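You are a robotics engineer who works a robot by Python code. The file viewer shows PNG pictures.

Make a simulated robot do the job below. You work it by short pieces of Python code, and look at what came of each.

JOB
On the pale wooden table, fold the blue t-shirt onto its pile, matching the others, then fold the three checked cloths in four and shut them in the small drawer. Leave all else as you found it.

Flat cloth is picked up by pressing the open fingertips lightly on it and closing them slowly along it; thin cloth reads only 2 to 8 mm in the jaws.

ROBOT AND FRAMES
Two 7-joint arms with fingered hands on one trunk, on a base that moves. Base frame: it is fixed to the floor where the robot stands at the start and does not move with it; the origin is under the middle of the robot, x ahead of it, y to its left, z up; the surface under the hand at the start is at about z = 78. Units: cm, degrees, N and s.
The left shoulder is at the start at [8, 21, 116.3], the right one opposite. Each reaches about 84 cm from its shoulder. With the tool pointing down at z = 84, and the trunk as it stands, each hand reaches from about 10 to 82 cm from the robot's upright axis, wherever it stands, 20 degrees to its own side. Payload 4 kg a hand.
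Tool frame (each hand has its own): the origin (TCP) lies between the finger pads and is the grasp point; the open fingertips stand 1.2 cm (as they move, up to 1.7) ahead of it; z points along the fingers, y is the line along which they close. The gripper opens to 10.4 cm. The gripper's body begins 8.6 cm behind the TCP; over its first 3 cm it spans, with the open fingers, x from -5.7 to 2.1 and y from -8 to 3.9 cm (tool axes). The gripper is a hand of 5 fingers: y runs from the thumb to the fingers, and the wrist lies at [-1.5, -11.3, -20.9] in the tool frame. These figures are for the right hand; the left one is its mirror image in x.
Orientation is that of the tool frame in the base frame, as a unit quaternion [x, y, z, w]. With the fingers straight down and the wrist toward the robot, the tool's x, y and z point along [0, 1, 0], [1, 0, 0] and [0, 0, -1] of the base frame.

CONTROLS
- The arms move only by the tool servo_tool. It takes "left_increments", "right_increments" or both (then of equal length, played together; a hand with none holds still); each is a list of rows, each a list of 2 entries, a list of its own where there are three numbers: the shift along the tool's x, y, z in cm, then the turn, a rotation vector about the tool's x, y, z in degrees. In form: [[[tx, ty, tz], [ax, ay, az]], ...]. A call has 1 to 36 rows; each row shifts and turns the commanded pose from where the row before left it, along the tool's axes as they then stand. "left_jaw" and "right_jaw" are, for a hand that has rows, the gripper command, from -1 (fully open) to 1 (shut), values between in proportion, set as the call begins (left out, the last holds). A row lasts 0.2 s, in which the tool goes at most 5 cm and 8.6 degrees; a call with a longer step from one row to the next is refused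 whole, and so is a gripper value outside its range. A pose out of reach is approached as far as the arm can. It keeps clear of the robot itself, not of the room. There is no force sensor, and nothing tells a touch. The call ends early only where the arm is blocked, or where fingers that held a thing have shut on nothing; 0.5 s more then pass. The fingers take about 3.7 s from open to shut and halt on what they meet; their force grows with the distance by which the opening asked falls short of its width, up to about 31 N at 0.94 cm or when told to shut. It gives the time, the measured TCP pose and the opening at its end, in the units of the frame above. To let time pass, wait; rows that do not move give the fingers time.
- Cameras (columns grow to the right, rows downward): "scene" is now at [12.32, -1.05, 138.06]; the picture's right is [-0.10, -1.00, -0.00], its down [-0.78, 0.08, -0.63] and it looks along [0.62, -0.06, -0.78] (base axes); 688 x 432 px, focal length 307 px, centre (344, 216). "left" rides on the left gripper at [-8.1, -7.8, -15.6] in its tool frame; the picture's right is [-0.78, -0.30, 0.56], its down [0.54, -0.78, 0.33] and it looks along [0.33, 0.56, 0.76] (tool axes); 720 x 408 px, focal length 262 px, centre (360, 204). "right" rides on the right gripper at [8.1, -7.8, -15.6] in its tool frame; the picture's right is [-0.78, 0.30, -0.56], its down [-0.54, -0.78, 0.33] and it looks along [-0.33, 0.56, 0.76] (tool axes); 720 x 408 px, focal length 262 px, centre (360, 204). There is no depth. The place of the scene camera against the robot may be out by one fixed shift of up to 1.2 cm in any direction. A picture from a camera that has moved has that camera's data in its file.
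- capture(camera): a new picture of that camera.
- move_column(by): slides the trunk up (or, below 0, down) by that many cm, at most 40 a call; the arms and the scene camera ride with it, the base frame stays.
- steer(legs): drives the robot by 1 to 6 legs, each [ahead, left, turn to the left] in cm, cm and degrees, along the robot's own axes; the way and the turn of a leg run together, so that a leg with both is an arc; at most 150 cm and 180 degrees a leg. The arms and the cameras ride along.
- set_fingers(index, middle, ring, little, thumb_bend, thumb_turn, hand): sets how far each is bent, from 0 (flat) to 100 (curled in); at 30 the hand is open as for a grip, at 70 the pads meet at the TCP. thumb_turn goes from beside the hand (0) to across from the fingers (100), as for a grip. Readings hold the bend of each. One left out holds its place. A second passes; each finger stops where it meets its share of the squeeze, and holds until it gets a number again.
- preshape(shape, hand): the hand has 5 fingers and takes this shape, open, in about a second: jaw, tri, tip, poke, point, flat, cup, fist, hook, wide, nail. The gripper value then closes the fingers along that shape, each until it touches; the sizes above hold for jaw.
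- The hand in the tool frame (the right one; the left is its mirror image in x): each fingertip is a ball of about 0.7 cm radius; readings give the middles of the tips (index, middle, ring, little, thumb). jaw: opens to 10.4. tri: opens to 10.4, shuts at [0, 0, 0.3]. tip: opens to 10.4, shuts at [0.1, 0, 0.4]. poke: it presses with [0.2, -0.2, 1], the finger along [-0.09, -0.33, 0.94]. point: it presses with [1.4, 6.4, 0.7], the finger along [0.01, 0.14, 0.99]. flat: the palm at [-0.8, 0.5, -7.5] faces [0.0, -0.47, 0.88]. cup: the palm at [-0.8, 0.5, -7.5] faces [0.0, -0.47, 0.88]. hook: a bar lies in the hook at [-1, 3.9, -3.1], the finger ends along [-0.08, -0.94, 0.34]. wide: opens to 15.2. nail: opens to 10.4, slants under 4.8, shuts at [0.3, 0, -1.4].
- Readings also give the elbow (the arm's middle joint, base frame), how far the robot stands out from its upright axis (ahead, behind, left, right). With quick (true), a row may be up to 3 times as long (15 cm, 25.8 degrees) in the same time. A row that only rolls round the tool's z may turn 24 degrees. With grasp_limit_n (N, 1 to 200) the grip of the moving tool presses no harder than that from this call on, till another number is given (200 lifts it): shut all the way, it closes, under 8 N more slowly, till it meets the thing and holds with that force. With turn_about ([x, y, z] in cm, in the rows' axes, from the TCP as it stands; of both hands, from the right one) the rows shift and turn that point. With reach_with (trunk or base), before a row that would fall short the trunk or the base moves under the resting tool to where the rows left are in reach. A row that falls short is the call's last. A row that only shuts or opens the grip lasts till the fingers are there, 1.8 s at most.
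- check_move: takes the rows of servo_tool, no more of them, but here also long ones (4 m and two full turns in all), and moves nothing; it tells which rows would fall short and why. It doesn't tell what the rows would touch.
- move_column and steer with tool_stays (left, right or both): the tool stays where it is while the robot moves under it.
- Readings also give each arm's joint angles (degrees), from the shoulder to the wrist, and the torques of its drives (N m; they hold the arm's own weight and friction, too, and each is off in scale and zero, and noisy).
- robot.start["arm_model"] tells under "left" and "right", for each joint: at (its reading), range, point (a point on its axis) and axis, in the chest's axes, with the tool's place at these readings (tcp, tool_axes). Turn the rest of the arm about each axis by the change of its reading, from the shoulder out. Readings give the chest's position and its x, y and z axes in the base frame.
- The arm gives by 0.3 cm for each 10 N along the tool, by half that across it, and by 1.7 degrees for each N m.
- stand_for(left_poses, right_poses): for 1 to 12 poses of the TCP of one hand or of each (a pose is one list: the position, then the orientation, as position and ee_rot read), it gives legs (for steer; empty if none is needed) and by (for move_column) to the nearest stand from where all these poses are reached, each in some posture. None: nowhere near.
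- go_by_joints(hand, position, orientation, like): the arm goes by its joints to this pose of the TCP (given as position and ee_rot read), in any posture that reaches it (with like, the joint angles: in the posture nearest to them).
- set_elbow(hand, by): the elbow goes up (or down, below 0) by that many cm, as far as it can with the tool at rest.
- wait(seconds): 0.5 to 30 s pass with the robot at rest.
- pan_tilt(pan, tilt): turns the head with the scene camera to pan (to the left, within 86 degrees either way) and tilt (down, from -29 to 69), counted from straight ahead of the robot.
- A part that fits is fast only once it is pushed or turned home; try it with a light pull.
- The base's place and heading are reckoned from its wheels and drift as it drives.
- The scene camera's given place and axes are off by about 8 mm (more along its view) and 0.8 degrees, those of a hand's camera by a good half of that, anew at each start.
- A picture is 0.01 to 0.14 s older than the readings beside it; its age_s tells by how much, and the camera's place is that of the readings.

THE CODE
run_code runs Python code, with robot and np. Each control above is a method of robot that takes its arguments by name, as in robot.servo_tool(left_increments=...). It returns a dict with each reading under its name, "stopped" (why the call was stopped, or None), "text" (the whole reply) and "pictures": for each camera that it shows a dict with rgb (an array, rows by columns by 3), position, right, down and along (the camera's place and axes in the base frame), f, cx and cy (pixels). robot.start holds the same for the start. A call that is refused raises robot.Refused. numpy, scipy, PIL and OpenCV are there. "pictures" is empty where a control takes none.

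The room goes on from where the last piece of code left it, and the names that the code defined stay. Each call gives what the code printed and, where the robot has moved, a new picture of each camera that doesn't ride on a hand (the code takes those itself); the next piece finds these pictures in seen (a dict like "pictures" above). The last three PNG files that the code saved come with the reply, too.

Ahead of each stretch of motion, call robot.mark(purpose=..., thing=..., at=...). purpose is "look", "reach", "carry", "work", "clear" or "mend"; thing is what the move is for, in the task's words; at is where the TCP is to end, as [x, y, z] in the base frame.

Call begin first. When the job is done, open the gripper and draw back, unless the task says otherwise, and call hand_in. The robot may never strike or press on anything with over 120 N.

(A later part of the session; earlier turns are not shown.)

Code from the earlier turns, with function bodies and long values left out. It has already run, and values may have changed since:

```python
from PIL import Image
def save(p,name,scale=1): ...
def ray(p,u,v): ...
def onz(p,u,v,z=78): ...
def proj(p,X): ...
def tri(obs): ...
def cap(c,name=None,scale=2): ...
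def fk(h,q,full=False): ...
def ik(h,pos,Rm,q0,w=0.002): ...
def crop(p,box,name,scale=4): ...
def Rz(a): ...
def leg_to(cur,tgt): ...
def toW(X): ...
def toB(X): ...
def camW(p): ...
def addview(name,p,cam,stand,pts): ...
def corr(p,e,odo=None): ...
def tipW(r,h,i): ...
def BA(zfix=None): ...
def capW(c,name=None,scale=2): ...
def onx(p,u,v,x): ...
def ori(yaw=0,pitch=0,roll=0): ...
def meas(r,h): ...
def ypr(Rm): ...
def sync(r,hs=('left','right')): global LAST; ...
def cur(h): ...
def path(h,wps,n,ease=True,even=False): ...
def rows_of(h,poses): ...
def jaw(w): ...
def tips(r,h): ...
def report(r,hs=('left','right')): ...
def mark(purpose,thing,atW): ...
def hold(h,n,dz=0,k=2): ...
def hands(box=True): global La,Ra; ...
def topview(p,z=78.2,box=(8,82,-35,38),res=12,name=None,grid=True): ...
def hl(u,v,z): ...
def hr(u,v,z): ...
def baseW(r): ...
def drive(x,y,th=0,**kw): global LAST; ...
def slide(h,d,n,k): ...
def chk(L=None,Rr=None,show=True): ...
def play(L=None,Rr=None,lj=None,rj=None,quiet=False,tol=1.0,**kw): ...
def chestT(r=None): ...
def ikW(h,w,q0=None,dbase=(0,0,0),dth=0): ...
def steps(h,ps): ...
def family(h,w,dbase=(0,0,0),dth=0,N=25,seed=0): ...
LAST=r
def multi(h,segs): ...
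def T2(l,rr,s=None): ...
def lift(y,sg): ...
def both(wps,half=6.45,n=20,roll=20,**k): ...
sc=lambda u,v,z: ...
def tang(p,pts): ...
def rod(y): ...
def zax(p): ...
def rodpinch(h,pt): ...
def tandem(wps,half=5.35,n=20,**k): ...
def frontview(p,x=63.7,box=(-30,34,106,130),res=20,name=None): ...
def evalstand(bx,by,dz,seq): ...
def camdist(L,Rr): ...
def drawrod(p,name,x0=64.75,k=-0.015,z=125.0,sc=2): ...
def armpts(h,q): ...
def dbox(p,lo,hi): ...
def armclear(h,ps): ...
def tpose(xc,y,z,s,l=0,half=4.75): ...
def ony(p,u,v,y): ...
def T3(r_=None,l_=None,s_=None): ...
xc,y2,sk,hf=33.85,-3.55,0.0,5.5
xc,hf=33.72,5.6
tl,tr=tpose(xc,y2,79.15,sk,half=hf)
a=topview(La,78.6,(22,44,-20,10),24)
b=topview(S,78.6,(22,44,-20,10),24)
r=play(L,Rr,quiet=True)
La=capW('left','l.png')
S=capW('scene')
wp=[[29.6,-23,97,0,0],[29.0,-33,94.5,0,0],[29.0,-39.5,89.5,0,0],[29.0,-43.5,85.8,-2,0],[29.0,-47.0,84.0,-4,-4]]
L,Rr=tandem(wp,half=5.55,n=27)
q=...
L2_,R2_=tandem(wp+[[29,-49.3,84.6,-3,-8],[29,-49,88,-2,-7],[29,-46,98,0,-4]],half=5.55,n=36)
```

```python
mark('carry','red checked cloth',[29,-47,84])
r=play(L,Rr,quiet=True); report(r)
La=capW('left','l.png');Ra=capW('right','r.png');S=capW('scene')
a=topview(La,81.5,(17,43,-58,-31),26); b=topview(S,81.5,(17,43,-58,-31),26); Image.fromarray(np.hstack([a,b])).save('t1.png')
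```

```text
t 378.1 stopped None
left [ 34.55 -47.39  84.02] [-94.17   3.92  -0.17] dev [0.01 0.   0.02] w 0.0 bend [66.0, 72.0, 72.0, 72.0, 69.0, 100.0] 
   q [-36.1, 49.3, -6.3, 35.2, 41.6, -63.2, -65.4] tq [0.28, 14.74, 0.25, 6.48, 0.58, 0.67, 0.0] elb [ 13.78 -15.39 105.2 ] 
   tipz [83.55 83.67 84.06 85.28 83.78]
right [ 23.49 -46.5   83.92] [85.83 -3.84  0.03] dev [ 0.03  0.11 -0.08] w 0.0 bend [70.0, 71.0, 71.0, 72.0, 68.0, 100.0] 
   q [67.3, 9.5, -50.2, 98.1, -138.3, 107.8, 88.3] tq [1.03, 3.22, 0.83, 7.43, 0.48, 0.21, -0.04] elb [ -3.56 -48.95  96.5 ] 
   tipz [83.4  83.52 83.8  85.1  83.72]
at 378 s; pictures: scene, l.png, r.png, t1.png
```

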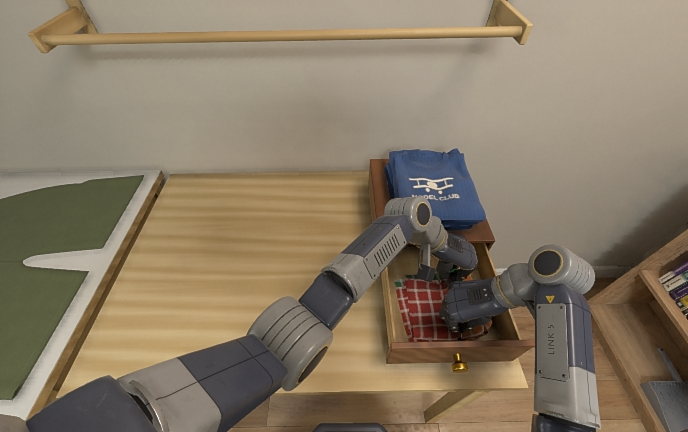

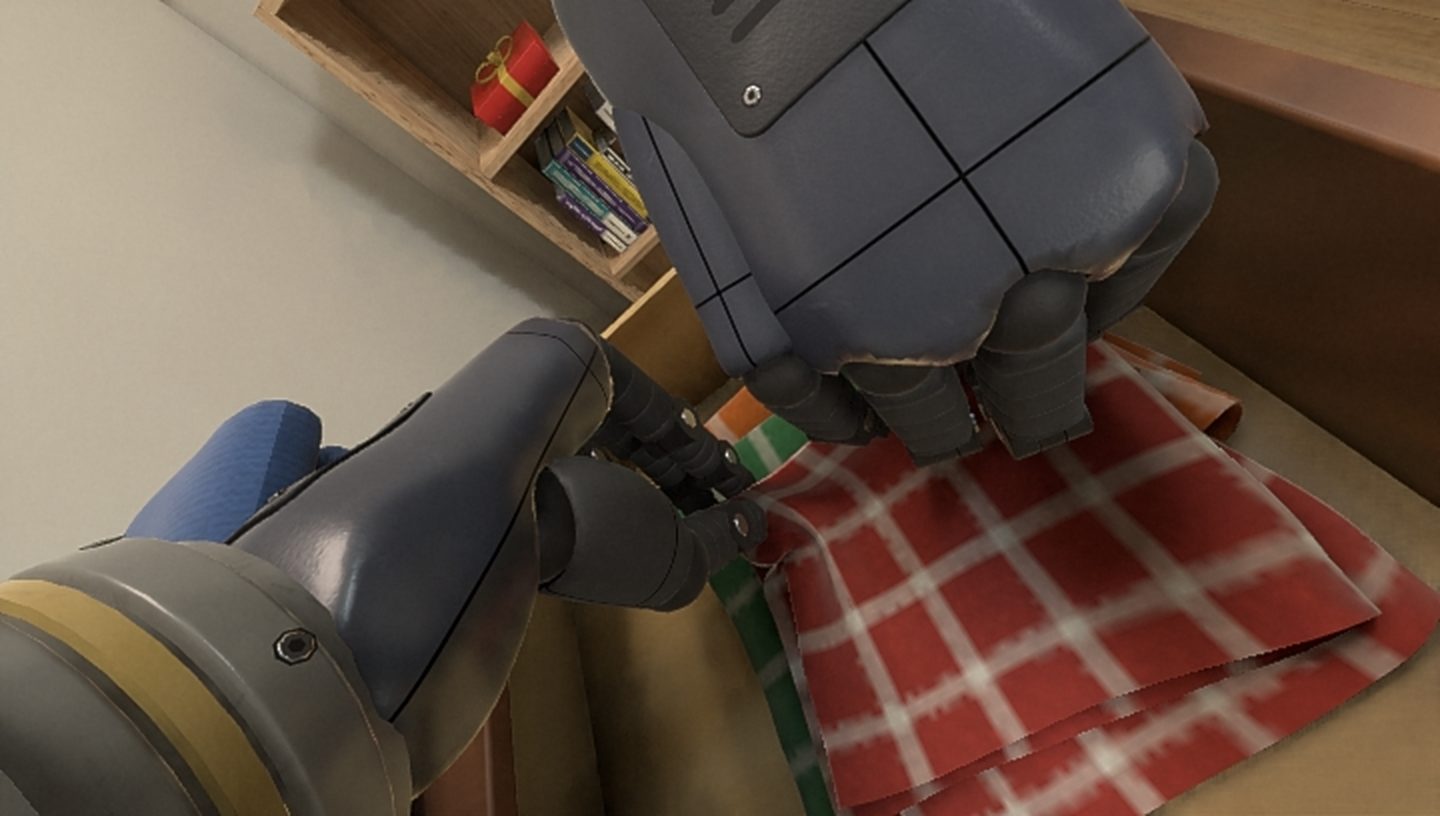

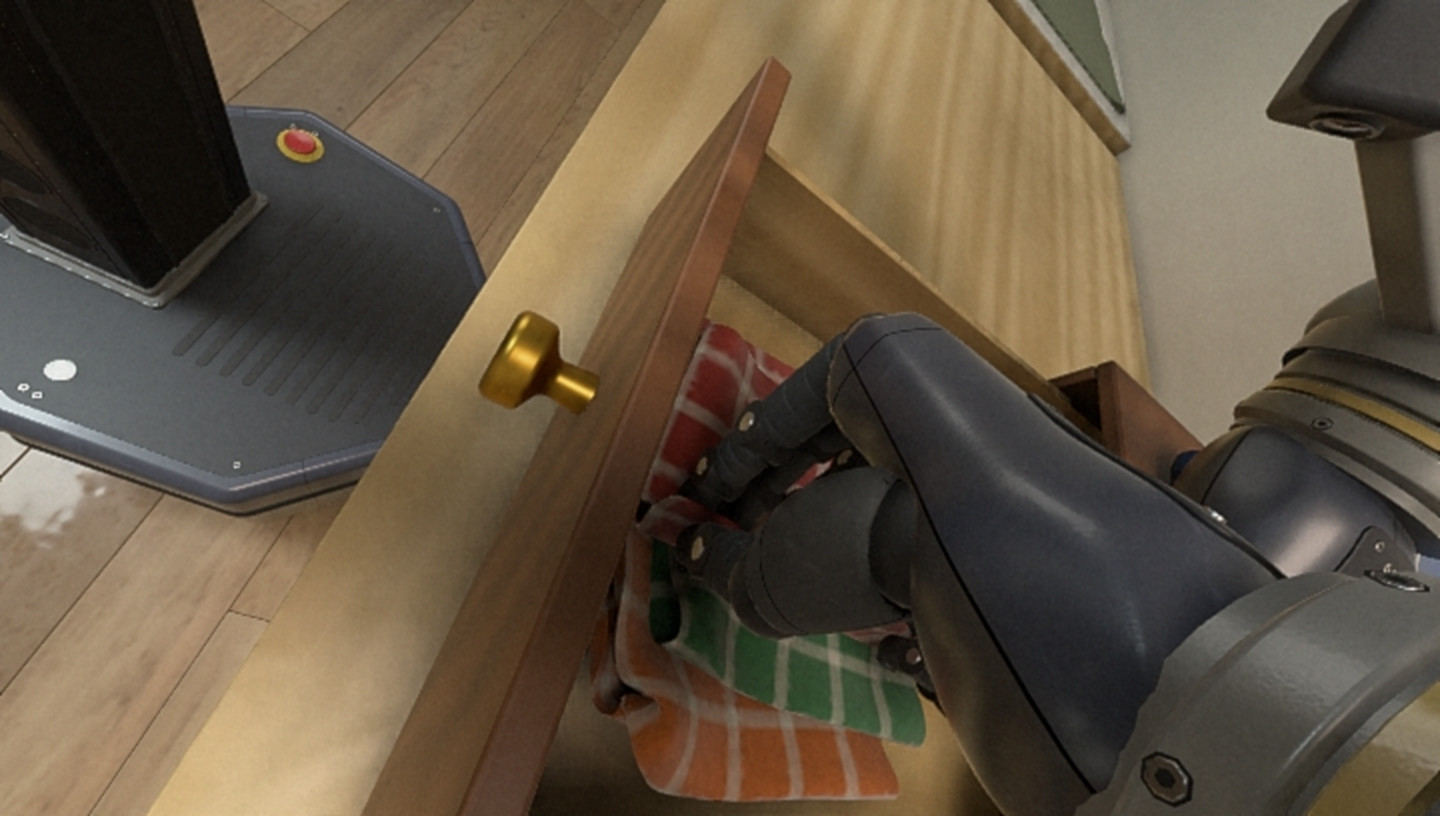

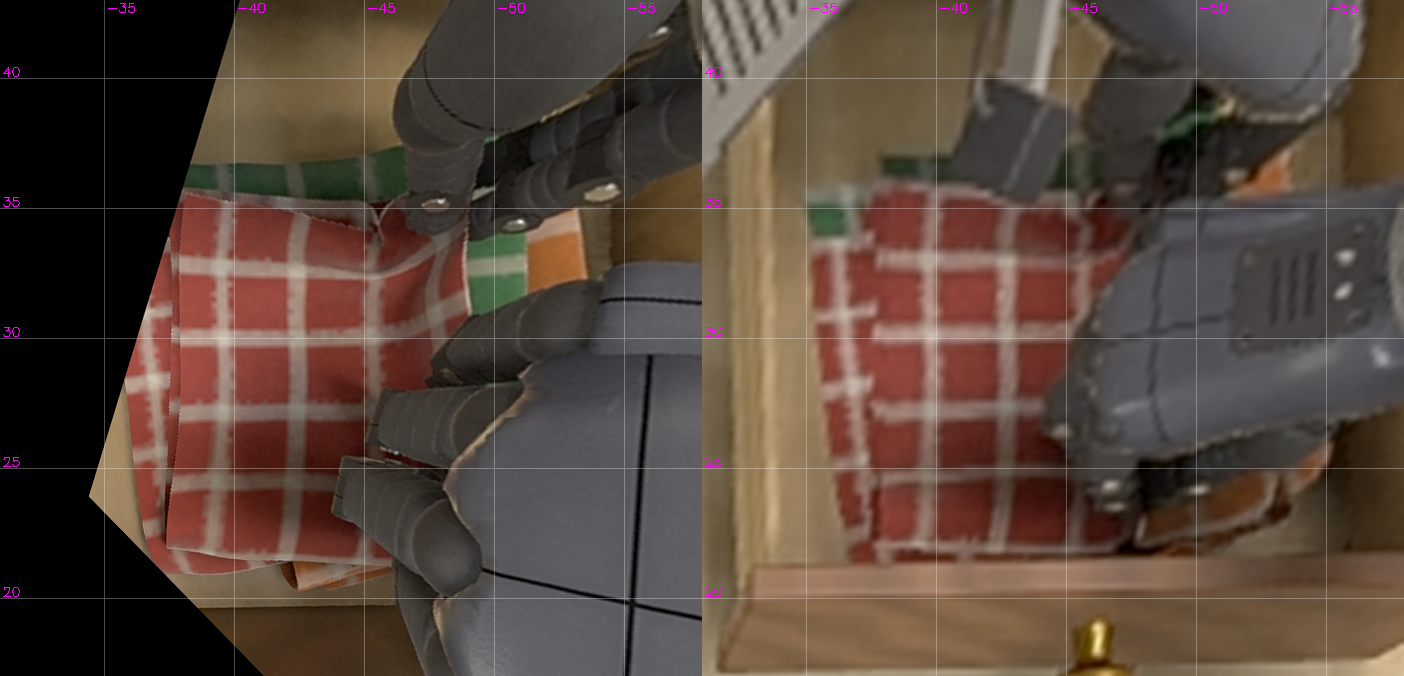

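```python
mark('clear','red checked cloth',[29,-46,98])
L1,R1=tandem([[29.0,-47.8,84.0,-3,-6],[29.0,-48.7,84.5,-2,-7],[29.0,-48.5,88,-1,-6],[29.0,-46,98,0,-4]],half=5.55,n=14,even=True,ease=False)
print(steps('left',L1),steps('right',R1))
r=play(L1,R1,lj=3.0,rj=3.0,quiet=True); report(r)
La=capW('left','l.png');Ra=capW('right','r.png');S=capW('scene')
a=topview(La,81.5,(17,43,-58,-31),26); b=topview(S,81.5,(17,43,-58,-31),26); Image.fromarray(np.hstack([a,b])).save('t1.png')
```

```text
(np.float64(3.8), np.float64(0.7)) (np.float64(3.7), np.float64(0.7))
t 381.5 stopped None
left [ 34.65 -46.    98.02] [-90.04   3.85   0.2 ] dev [0.1  0.   0.02] w 3.14 bend [58.0, 58.0, 58.0, 59.0, 58.0, 100.0] 
   q [-33.8, 51.9, -7.5, 58.6, 36.4, -81.9, -46.5] tq [-0.73, 15.19, 1.03, 4.99, 0.65, 0.77, -0.02] elb [ 15.03 -15.13 106.1 ] 
   tipz [97.76 97.86 98.15 99.36 97.53]
right [ 23.41 -45.86  97.99] [89.96 -3.92 -0.05] dev [-0.04  0.14 -0.01] w 3.2 bend [59.0, 59.0, 59.0, 58.0, 57.0, 100.0] 
   q [65.9, 35.2, -57.4, 110.8, -107.4, 114.2, 118.1] tq [0.36, 5.69, 2.09, 4.61, 0.44, -0.16, -0.11] elb [  1.57 -60.62 101.  ] 
   tipz [97.43 97.38 97.87 99.01 97.81]
at 382 s; pictures: scene, l.png, r.png, t1.png
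```

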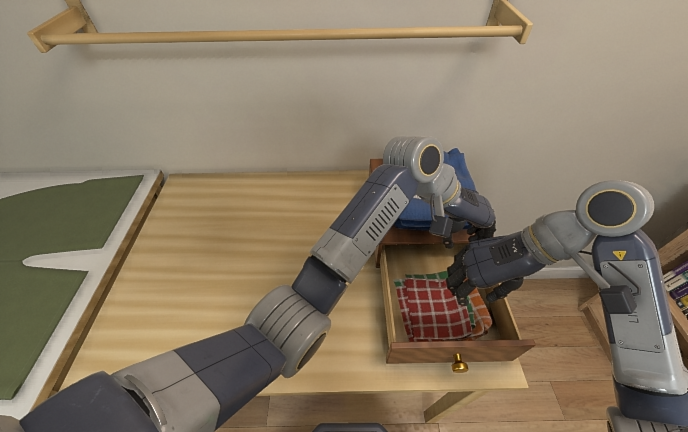

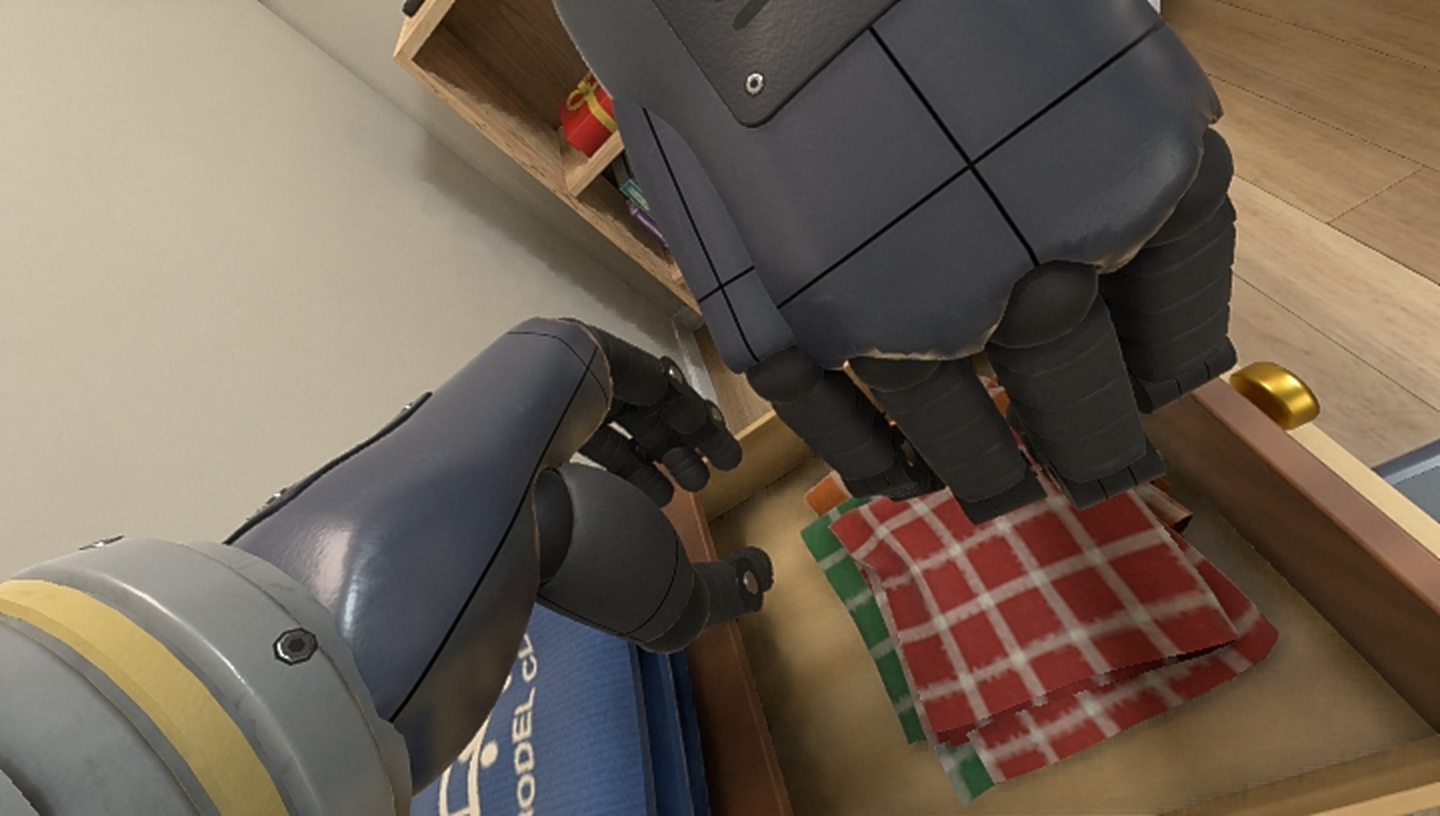

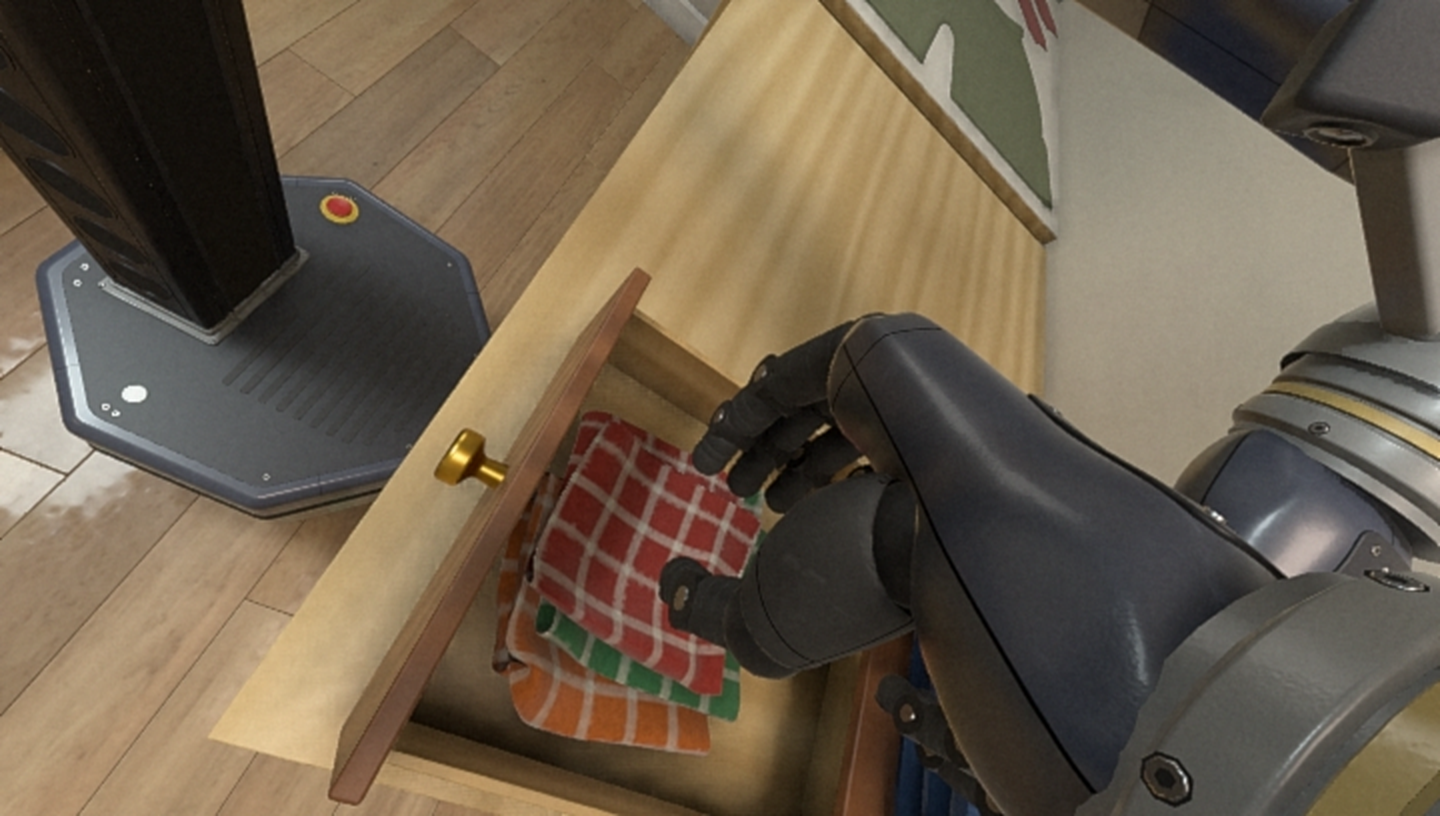

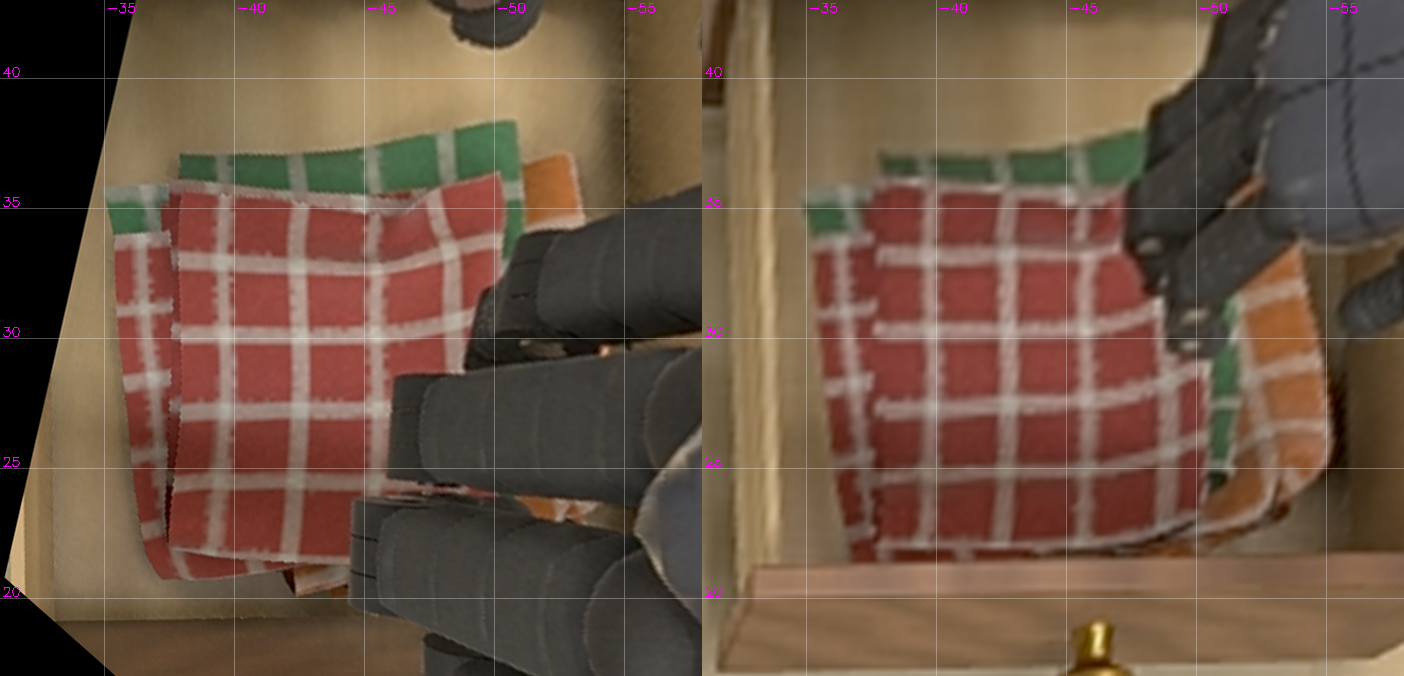

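```python
crop(Ra,(205,195,395,390),'c1.png',5); crop(La,(390,170,670,408),'c2.png',4); crop(S,(375,225,545,385),'c3.png',7)
```

```text
at 382 s; pictures: c1.png, c2.png, c3.png
```

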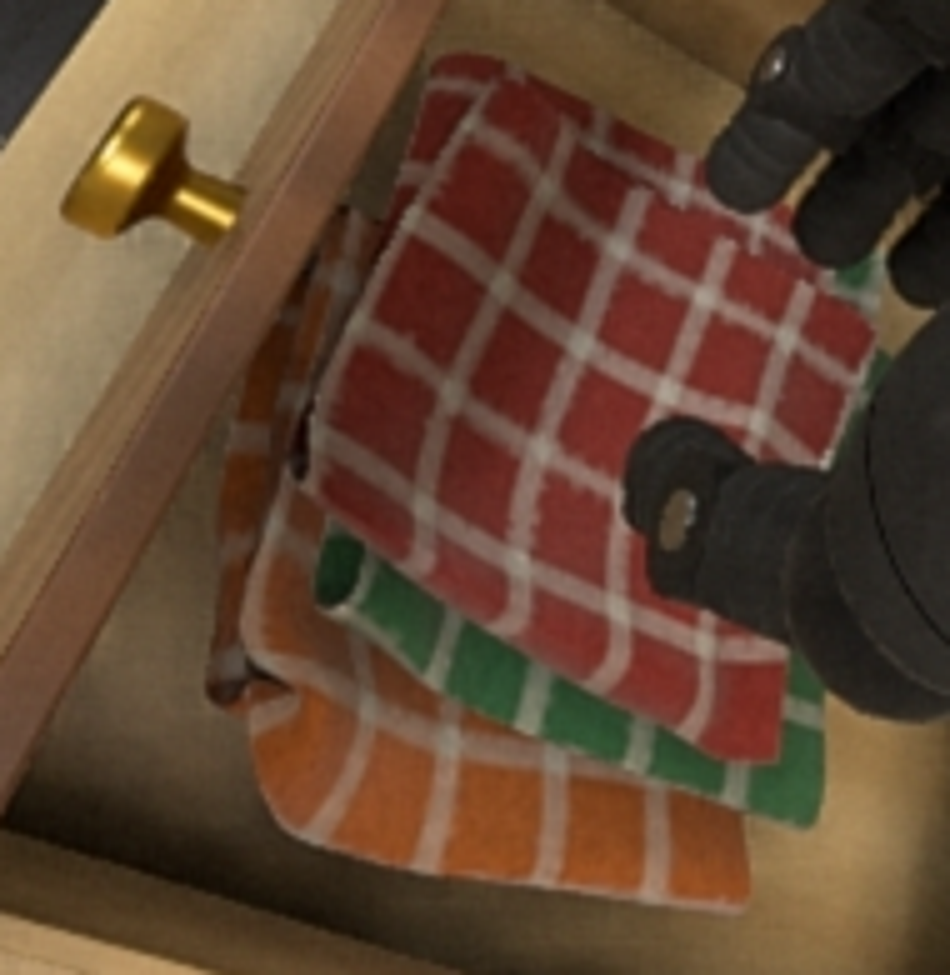

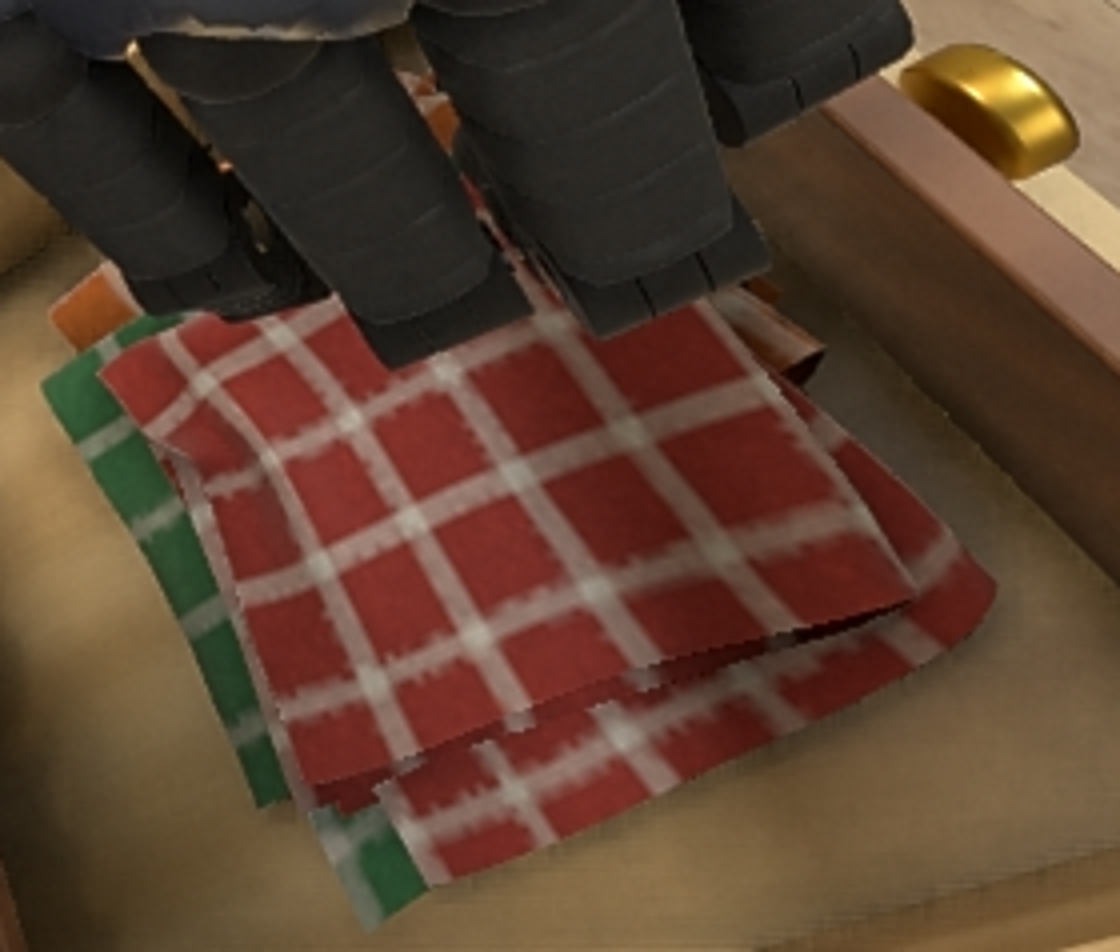

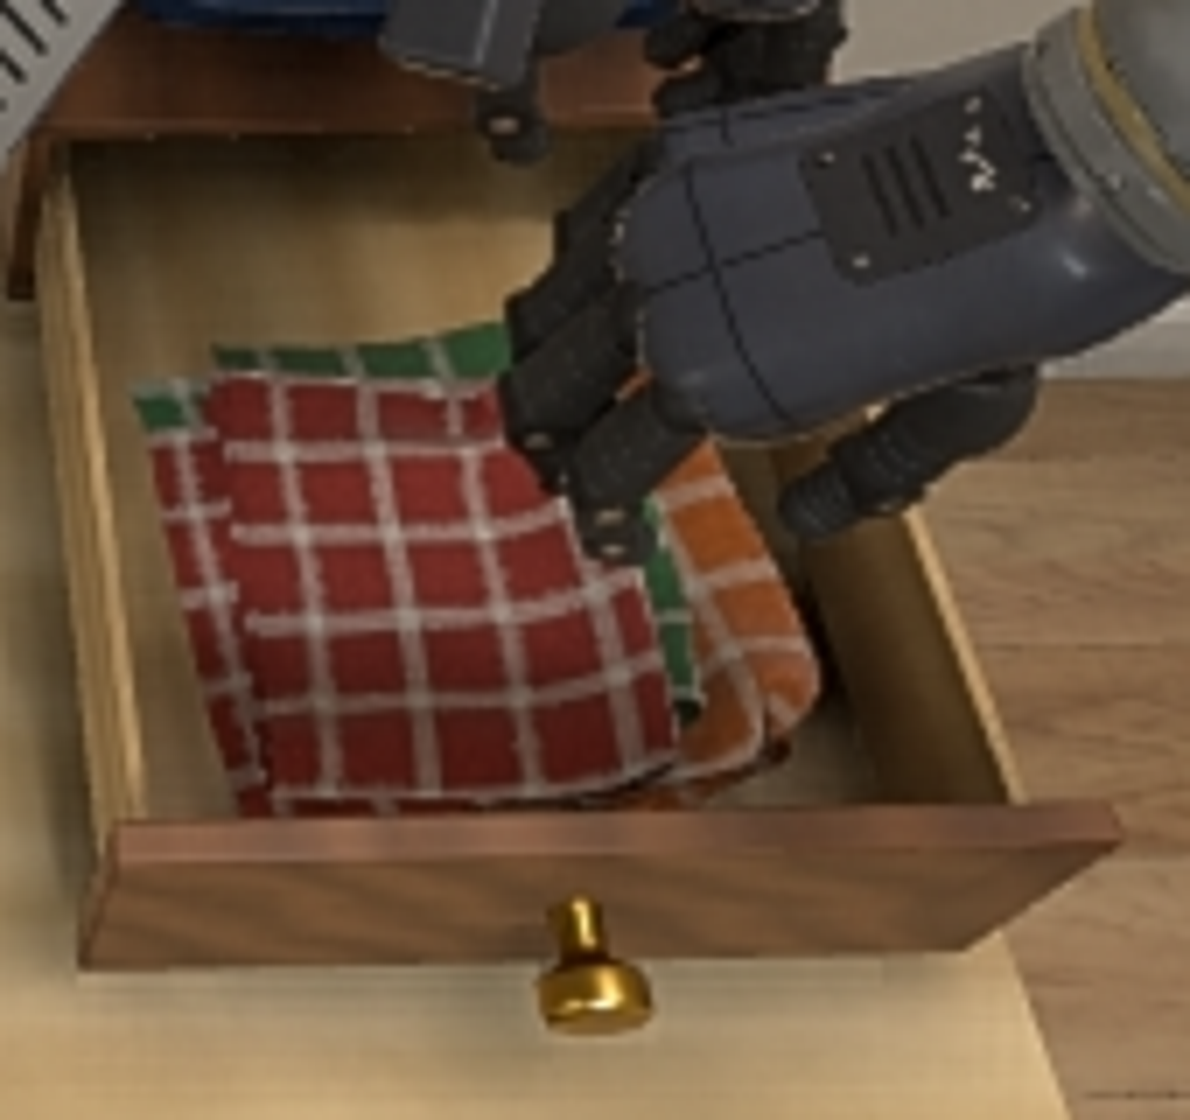

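```python
def T3(r_=None,l_=None,s_=None):
    o=[]
    if r_: o.append((Ra,205+r_[0]/5,195+r_[1]/5))
    if l_: o.append((La,390+l_[0]/4,170+l_[1]/4))
    if s_: o.append((S,375+s_[0]/7,225+s_[1]/7))
    X,res=tri(o); return X,np.abs(res).max().round(1)
for n,a in dict(L1=((872,320),(312,785),None),L3=(None,(432,888),(147,428)),nearTop=((497,75),(915,595),None),
  h1v1=((787,340),(372,688),(286,452)),h3v1=((620,248),(597,590),(315,624)),h4v1=((548,195),(718,550),(325,704)),h5v1=((475,122),(858,516),(335,795)),
  h5v2=((412,218),(768,388),(428,795)),h5v3=((360,327),None,(532,790)),h5v4=((320,440),None,(630,775)),centre=((310,490),None,(675,755)),h4v2=((503,288),(630,432),(422,703)),h4v3=((452,398),(552,318),(520,697)),h4v4=((425,518),None,(615,680)),h3v4=((518,567),None,(600,595)),
  h1v4=((707,645),(207,385),None),farfold=((778,760),(100,375),None),h3v3=((540,450),(446,370),(502,614))).items(): print(n,*T3(*a))
print('knob',tri([(Ra,205+108/5,195+165/5),(S,375+595/7,225+1012/7)]))
print('panel TL',tri([(Ra,641/2,268/2),(S,375+118/7,225+857/7)]),'panel TR',tri([(Ra,333/2,797/2),(S,375+1124/7,225+842/7)]))
```

```text
L1 [ 35.33 -37.96  81.96] 0.5
L3 [ 33.95 -35.32  81.53] 1.0
nearTop [ 21.97 -37.48  81.72] 1.2
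h1v1 [ 33.02 -39.63  81.61] 1.8
h3v1 [ 27.2  -39.76  81.54] 1.2
h4v1 [ 24.57 -39.61  81.86] 1.5
h5v1 [ 21.84 -39.24  82.39] 2.2
h5v2 [ 21.66 -42.09  82.32] 1.3
h5v3 [ 21.66 -45.11  82.86] 0.5
h5v4 [ 21.86 -47.78  83.66] 0.3
centre [ 22.01 -48.85  84.66] 1.0
h4v2 [ 24.53 -42.46  82.08] 1.4
h4v3 [ 24.48 -45.44  82.44] 1.5
h4v4 [ 24.9  -48.24  83.07] 0.0
h3v4 [ 27.44 -48.36  83.22] 0.4
h1v4 [ 33.21 -47.99  82.33] 1.0
farfold [ 36.05 -49.74  82.61] 1.0
h3v3 [ 27.28 -45.54  81.99] 0.9
knob (array([ 15.21, -44.94,  84.74]), [array([0.95, 0.1 ]), array([0.27, 0.48])])
panel TL (array([ 17.78, -31.87,  89.66]), [array([0.16, 0.05]), array([0.03, 0.11])]) panel TR (array([ 18.02, -57.57,  90.13]), [array([ 0.87, -0.22]), array([0.21, 0.23])])
at 382 s; pictures: none, as the robot has not moved
```

```python
def simq(h,ps):
    q=np.array(LAST[h+'_joint angles']); Q=[];E_=[];EL=[]
    for w in ps:
        q,e=ikW(h,w,q); Q.append(q);E_.append(e);EL.append(armpts(h,q))
    return np.array(Q),np.array(E_),np.array(EL)
Lrest=path('left',[[35,-32,101,-70,8,0],[34,-8,102,-30,15,-5]],36)
for nm,(yw,pt_,ro) in dict(A=(90,0,-65),A2=(70,10,-55),A3=(90,-10,-50),A4=(50,25,-40),A5=(10,30,0)).items():
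    Rr=path('right',[[14,-50,95,(90+yw)/2,pt_/2,ro/2],[12,-51.5,86,yw,pt_,ro],[16,-51.5,84,yw,pt_,ro],[38.5,-51.5,84,yw,pt_,ro]],36,ease=False)
    Q,E_,EL=simq('right',Rr); print(nm,'err',E_.max().round(2),'travel',np.abs(np.diff(Q,axis=0)).sum(0).round(),'q@open',Q[18].round(),'q@end',Q[-1].round(),'minz',EL[:,3:,2].min().round(1),'elb',EL[18,3].round()); chk(Lrest,Rr)
Rrest=path('right',[[24,-52,106,80,0,0],[24,-62,110,70,0,0]],36)
for nm,(yw,pt_,ro) in dict(B=(-90,0,65),B2=(-60,20,45),B3=(-45,30,30)).items():
    L=path('left',[[24,-35,98,(-90+yw)/2,pt_/2,ro/2],[12.5,-35,91,yw,pt_,ro],[15,-37.5,85,yw,pt_,ro],[38.5,-37.5,85,yw,pt_,ro]],36,ease=False)
    Q,E_,EL=simq('left',L); print(nm,'err',E_.max().round(2),'travel',np.abs(np.diff(Q,axis=0)).sum(0).round(),'q@open',Q[20].round(),'q@end',Q[-1].round(),'minz',EL[:,3:,2].min().round(1),'elb',EL[20,3].round()); chk(L,Rrest)
```

```text
A err 12.06 travel [107.  96. 153.  68.  23.  38. 139.] q@open [  44.  -26.   33.  101. -102.  111.   -5.] q@end [  32.    3.    6.   79. -109.   75.   13.] minz 91.8 elb [-13. -34. 100.]
right hand would fall short: row 9, 10, 11, 12, 13, 14, 15, 16, 17, 18, 19 (row 9: the arm would meet the robot's body; short by 0.7 cm and 3.0 degrees; another posture of the arm reaches the last pose; with reach_with the robot looks for a place from which the rows are in reach)
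A2 err 9.66 travel [103.  99. 156.  56.  31.  55. 129.] q@open [  59.  -33.   24.  107. -101.  101.   11.] q@end [  49.   -4.  -16.   88. -111.   58.   36.] minz 92.6 elb [-12. -29. 102.]
right hand would fall short: row 8, 9, 10, 11, 12, 13, 14, 15, 16, 17, 18 (row 8: the arm would meet the robot's body; short by 0.3 cm and 1.0 degrees; another posture of the arm reaches the last pose; with reach_with the robot looks for a place from which the rows are in reach)
A3 err 11.48 travel [ 93. 103. 151.  64.  27.  38. 149.] q@open [  61.  -27.   15.  115. -124.  108.    1.] q@end [  45.    6.  -17.   88. -129.   75.   36.] minz 96.1 elb [-11. -31. 100.]
right hand would fall short: row 10, 11, 12, 13, 14, 15 (row 10: the arm would meet the robot's body; short by 0.5 cm and 2.0 degrees; another posture of the arm reaches the last pose; with reach_with the robot looks for a place from which the rows are in reach)
A4 err 8.24 travel [119. 103. 166.  55.  37.  64. 110.] q@open [ 57. -37.  24. 107. -94.  93.  34.] q@end [  49.   -7.  -17.   89. -109.   49.   58.] minz 92.5 elb [-14. -28. 103.]
right hand would fall short: row 9, 10, 11, 12, 13, 14, 15, 16, 17, 18 (row 9: the arm would meet the robot's body; short by 0.8 cm and 4.0 degrees; another posture of the arm reaches the last pose; with reach_with the robot looks for a place from which the rows are in reach)
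A5 err 6.69 travel [140. 109. 176.  52.  49.  71.  92.] q@open [ 52. -40.  25. 113. -96.  81.  79.] q@end [  44.   -6.  -15.   92. -122.   42.  111.] minz 93.7 elb [-16. -28. 104.]
right hand would fall short: row 10, 11, 12, 13, 14, 15, 16, 17 (row 10: the arm would meet the robot's body; short by 0.6 cm and 4.0 degrees; another posture of the arm reaches the last pose; with reach_with the robot looks for a place from which the rows are in reach)
B err 0.0 travel [ 42.  95.  49. 101. 163.  74. 104.] q@open [-48. -18. -36. 104. -73. -46.  -4.] q@end [-27.  11. -21.  74. -23. -15. -46.] minz 92.8 elb [-10.   6.  98.]
every row is in reach
B2 err 0.0 travel [ 49.  75.  49. 102. 122.  72. 104.] q@open [-56.  -5. -38.  97. -72. -73.  36.] q@end [-36.  15. -20.  71. -58. -34.  25.] minz 93.7 elb [-5.  1. 96.]
every row is in reach
B3 err 0.0 travel [ 49.  78.  50. 104. 121.  81. 120.] q@open [-57.  -6. -38.  97. -75. -75.  56.] q@end [-36.  14. -19.  71. -63. -36.  48.] minz 93.6 elb [-5.  1. 96.]
every row is in reach
at 382 s; pictures: scene
```

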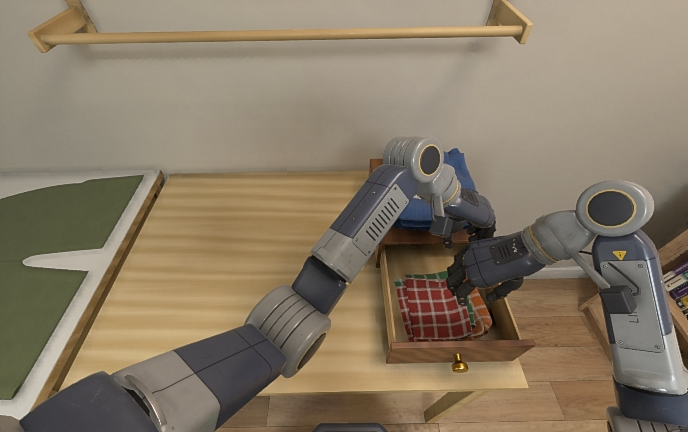

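```python
tipsL=np.array([[-0.6,0.7,0.4],[1.1,0.7,0.4],[2.7,0.8,0],[4.2,1,-1.2],[0,-0.8,0.3]])
knL=np.array([[-1.2,3.2,-4],[1.1,3.4,-4],[3.2,3.3,-4.3],[5,3,-5],[-2.1,3.9,-9],[5.7,3.9,-9],[-2.1,-8,-9],[5.7,-5,-9],[-1,-4.5,-4],[-8.1,-7.8,-15.6],[1.5,-11.3,-20.9]])
for o in [(-60,17,42),(-50,25,35),(-45,30,30),(-40,35,25),(-45,35,35),(-30,40,20),(-55,25,50)]:
    A=ori(*o); print(o,'z',A[:,2].round(2),'tipsX',(tipsL@A.T)[:,0].round(2),'tipsY',(tipsL@A.T)[:,1].round(1),'tipsZ',(tipsL@A.T)[:,2].round(1),'knuckX',(knL@A.T)[:6,0].round(1),'knuckY',(knL@A.T)[:6,1].round(1),'cam',(knL@A.T)[-2].round(0),'wrist',(knL@A.T)[-1].round(0))
```

```text
(-60, 17, 42) z [ 0.69  0.15 -0.71] tipsX [ 0.28  1.21  1.86  1.94 -0.18] tipsY [-0.8  0.1  0.8  1.3  0.7] tipsZ [-0.5  0.6  2.   3.8 -0.4] knuckX [-1.9 -0.5  0.4  0.7 -5.5 -1.2] knuckY [-3.9 -2.8 -1.6 -0.5 -5.7 -1.5] cam [-19.  -0.   4.] wrist [-19.   7.  13.]
(-50, 25, 35) z [ 0.66  0.1  -0.74] tipsX [ 0.39  1.19  1.74  1.77 -0.27] tipsY [-0.9  0.3  1.4  2.2  0.6] tipsZ [-0.3  0.6  1.7  3.5 -0.6] knuckX [-1.3 -0.1  0.6  0.8 -4.7 -1. ] knuckY [-3.5 -2.  -0.5  1.  -5.1  0.4] cam [-19.  -2.   4.] wrist [-20.   7.  12.]
(-45, 30, 30) z [ 0.66  0.05 -0.75] tipsX [ 0.43  1.17  1.67  1.65 -0.29] tipsY [-0.9  0.5  1.6  2.6  0.5] tipsZ [-0.2  0.5  1.6  3.2 -0.6] knuckX [-1.2 -0.1  0.6  0.7 -4.5 -1.1] knuckY [-3.1 -1.4  0.3  1.9 -4.5  1.7] cam [-19.  -2.   4.] wrist [-20.   7.  11.]
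(-40, 35, 25) z [ 0.67 -0.01 -0.74] tipsX [ 0.47  1.14  1.57  1.49 -0.3 ] tipsY [-0.9  0.6  1.9  3.1  0.4] tipsZ [-0.1  0.5  1.4  2.9 -0.7] knuckX [-1.1 -0.1  0.5  0.5 -4.4 -1.3] knuckY [-2.7 -0.8  1.   2.7 -3.7  2.9] cam [-19.  -3.   4.] wrist [-20.   7.  10.]
(-45, 35, 35) z [ 0.74  0.07 -0.67] tipsX [ 0.49  1.08  1.4   1.15 -0.24] tipsY [-0.9  0.5  1.7  2.7  0.5] tipsZ [-0.1  0.6  1.7  3.4 -0.7] knuckX [-1.5 -0.6 -0.2 -0.2 -5.1 -2.4] knuckY [-3.1 -1.4  0.4  2.  -4.6  1.7] cam [-19.  -3.   2.] wrist [-21.   6.   8.]
(-30, 40, 20) z [ 0.69 -0.01 -0.72] tipsX [ 0.57  1.05  1.29  1.   -0.32] tipsY [-0.8  0.7  2.2  3.5  0.3] tipsZ [ 0.   0.5  1.2  2.6 -0.7] knuckX [-1.  -0.2  0.1 -0.1 -4.2 -2.1] knuckY [-2.3 -0.3  1.7  3.5 -3.4  3.8] cam [-18.  -4.   4.] wrist [-22.   6.   8.]
(-55, 25, 50) z [ 0.78  0.22 -0.58] tipsX [ 0.47  1.05  1.34  1.01 -0.18] tipsY [-0.8  0.3  1.1  1.7  0.7] tipsZ [-0.4  0.8  2.2  4.  -0.5] knuckX [-1.9 -1.  -0.6 -0.7 -5.7 -3.1] knuckY [-4.  -2.7 -1.4 -0.1 -6.2 -1.2] cam [-19.  -3.   0.] wrist [-22.   5.   8.]
at 382 s; pictures: none, as the robot has not moved
```

```python
o=(-45,30,30)
L=path('left',[[33,-37,99,-83,6,4],[22,-33,98,-65,17,17],[13,-35,92,-50,27,27],[13.2,-37.3,84.2,*o]],22)
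Rr=path('right',[[23,-53,104,85,-3,0],[22,-63,109,72,0,0]],22)
print(camdist(L,Rr),steps('left',L),steps('right',Rr),chk(L,Rr))
pts=np.vstack([tipsL,knL])
print(np.round([min(dbox(w[:3]+pts@ori(*w[3:]).T,(17.8,-58.3,78),(71,-31.6,89.8)).min(),dbox(w[:3]+pts@ori(*w[3:]).T,(14.8,-46.4,82.5),(18,-43.3,86.2)).min()) for w in L],1))
Q,E_,EL=simq('left',L); print(Q[-1].round(),EL[-1].round())
```

```text
every row is in reach
[10.4 10.5 10.8 11.3 12.  13.  14.  14.9 16.1 17.7 19.5 21.2 23.2 25.1 26.7 28.1 29.2 30.3 31.3 32.3 33.2 33.9] (np.float64(2.7), np.float64(5.8)) (np.float64(1.2), np.float64(1.3)) True
[8.  8.2 8.4 8.6 8.7 8.8 8.8 8.7 8.5 8.2 7.9 7.4 6.5 5.6 5.3 4.7 4.  3.2 3.  3.  3.  2.9]
[-51.  -2. -44.  85. -75. -74.  65.] [[ -4.  -3. 133.]
 [ -4.  -3. 126.]
 [ -4.  -3. 117.]
 [ -4.  -0.  96.]
 [ -5. -10.  97.]
 [ -7. -30.  95.]
 [ -1. -32.  93.]]
at 382 s; pictures: scene
```

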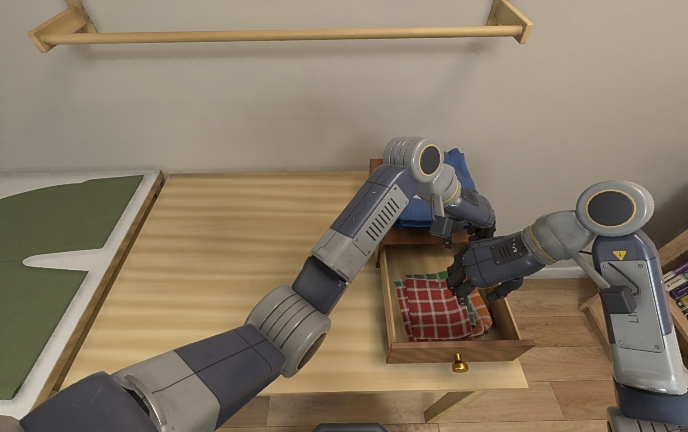

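```python
mark('reach','small drawer',[13.2,-37.3,84.2])
r=play(L,Rr,lj=0,rj=10.4,quiet=True); report(r)
La=capW('left','l.png');S=capW('scene','s.png'); print(tips(r,'left'))
```

```text
t 386.3 stopped None
left [ 13.28 -37.29  84.2 ] [-45.36  29.96  30.2 ] dev [0.08 0.01 0.  ] w 0.0 bend [70.0, 71.0, 71.0, 71.0, 68.0, 100.0] 
   q [-50.6, -2.4, -44.3, 85.1, -75.8, -73.2, 64.8] tq [0.1, 3.56, -0.1, 6.13, -1.13, 0.18, 0.0] elb [-4.41 -0.03 96.4 ] 
   tipz [83.81 84.51 85.54 87.23 83.62]
right [ 21.98 -62.96 108.92] [71.98 -0.23  0.04] dev [-0.02  0.04 -0.08] w 9.54 bend [31.0, 30.0, 30.0, 31.0, 35.0, 97.0] 
   q [92.6, 70.9, -62.8, 95.5, -71.4, 105.1, 115.8] tq [0.59, 9.97, 3.81, 2.5, 0.57, -0.24, -0.06] elb [ -6.59 -72.95 115.6 ] 
   tipz [108.65 108.55 108.88 110.82 108.82]
[[ 13.28 -37.87  83.81]
 [ 14.12 -36.54  84.51]
 [ 14.71 -35.43  85.54]
 [ 14.7  -34.38  87.23]
 [ 13.04 -36.66  83.62]]
at 387 s; pictures: scene, l.png, s.png
```

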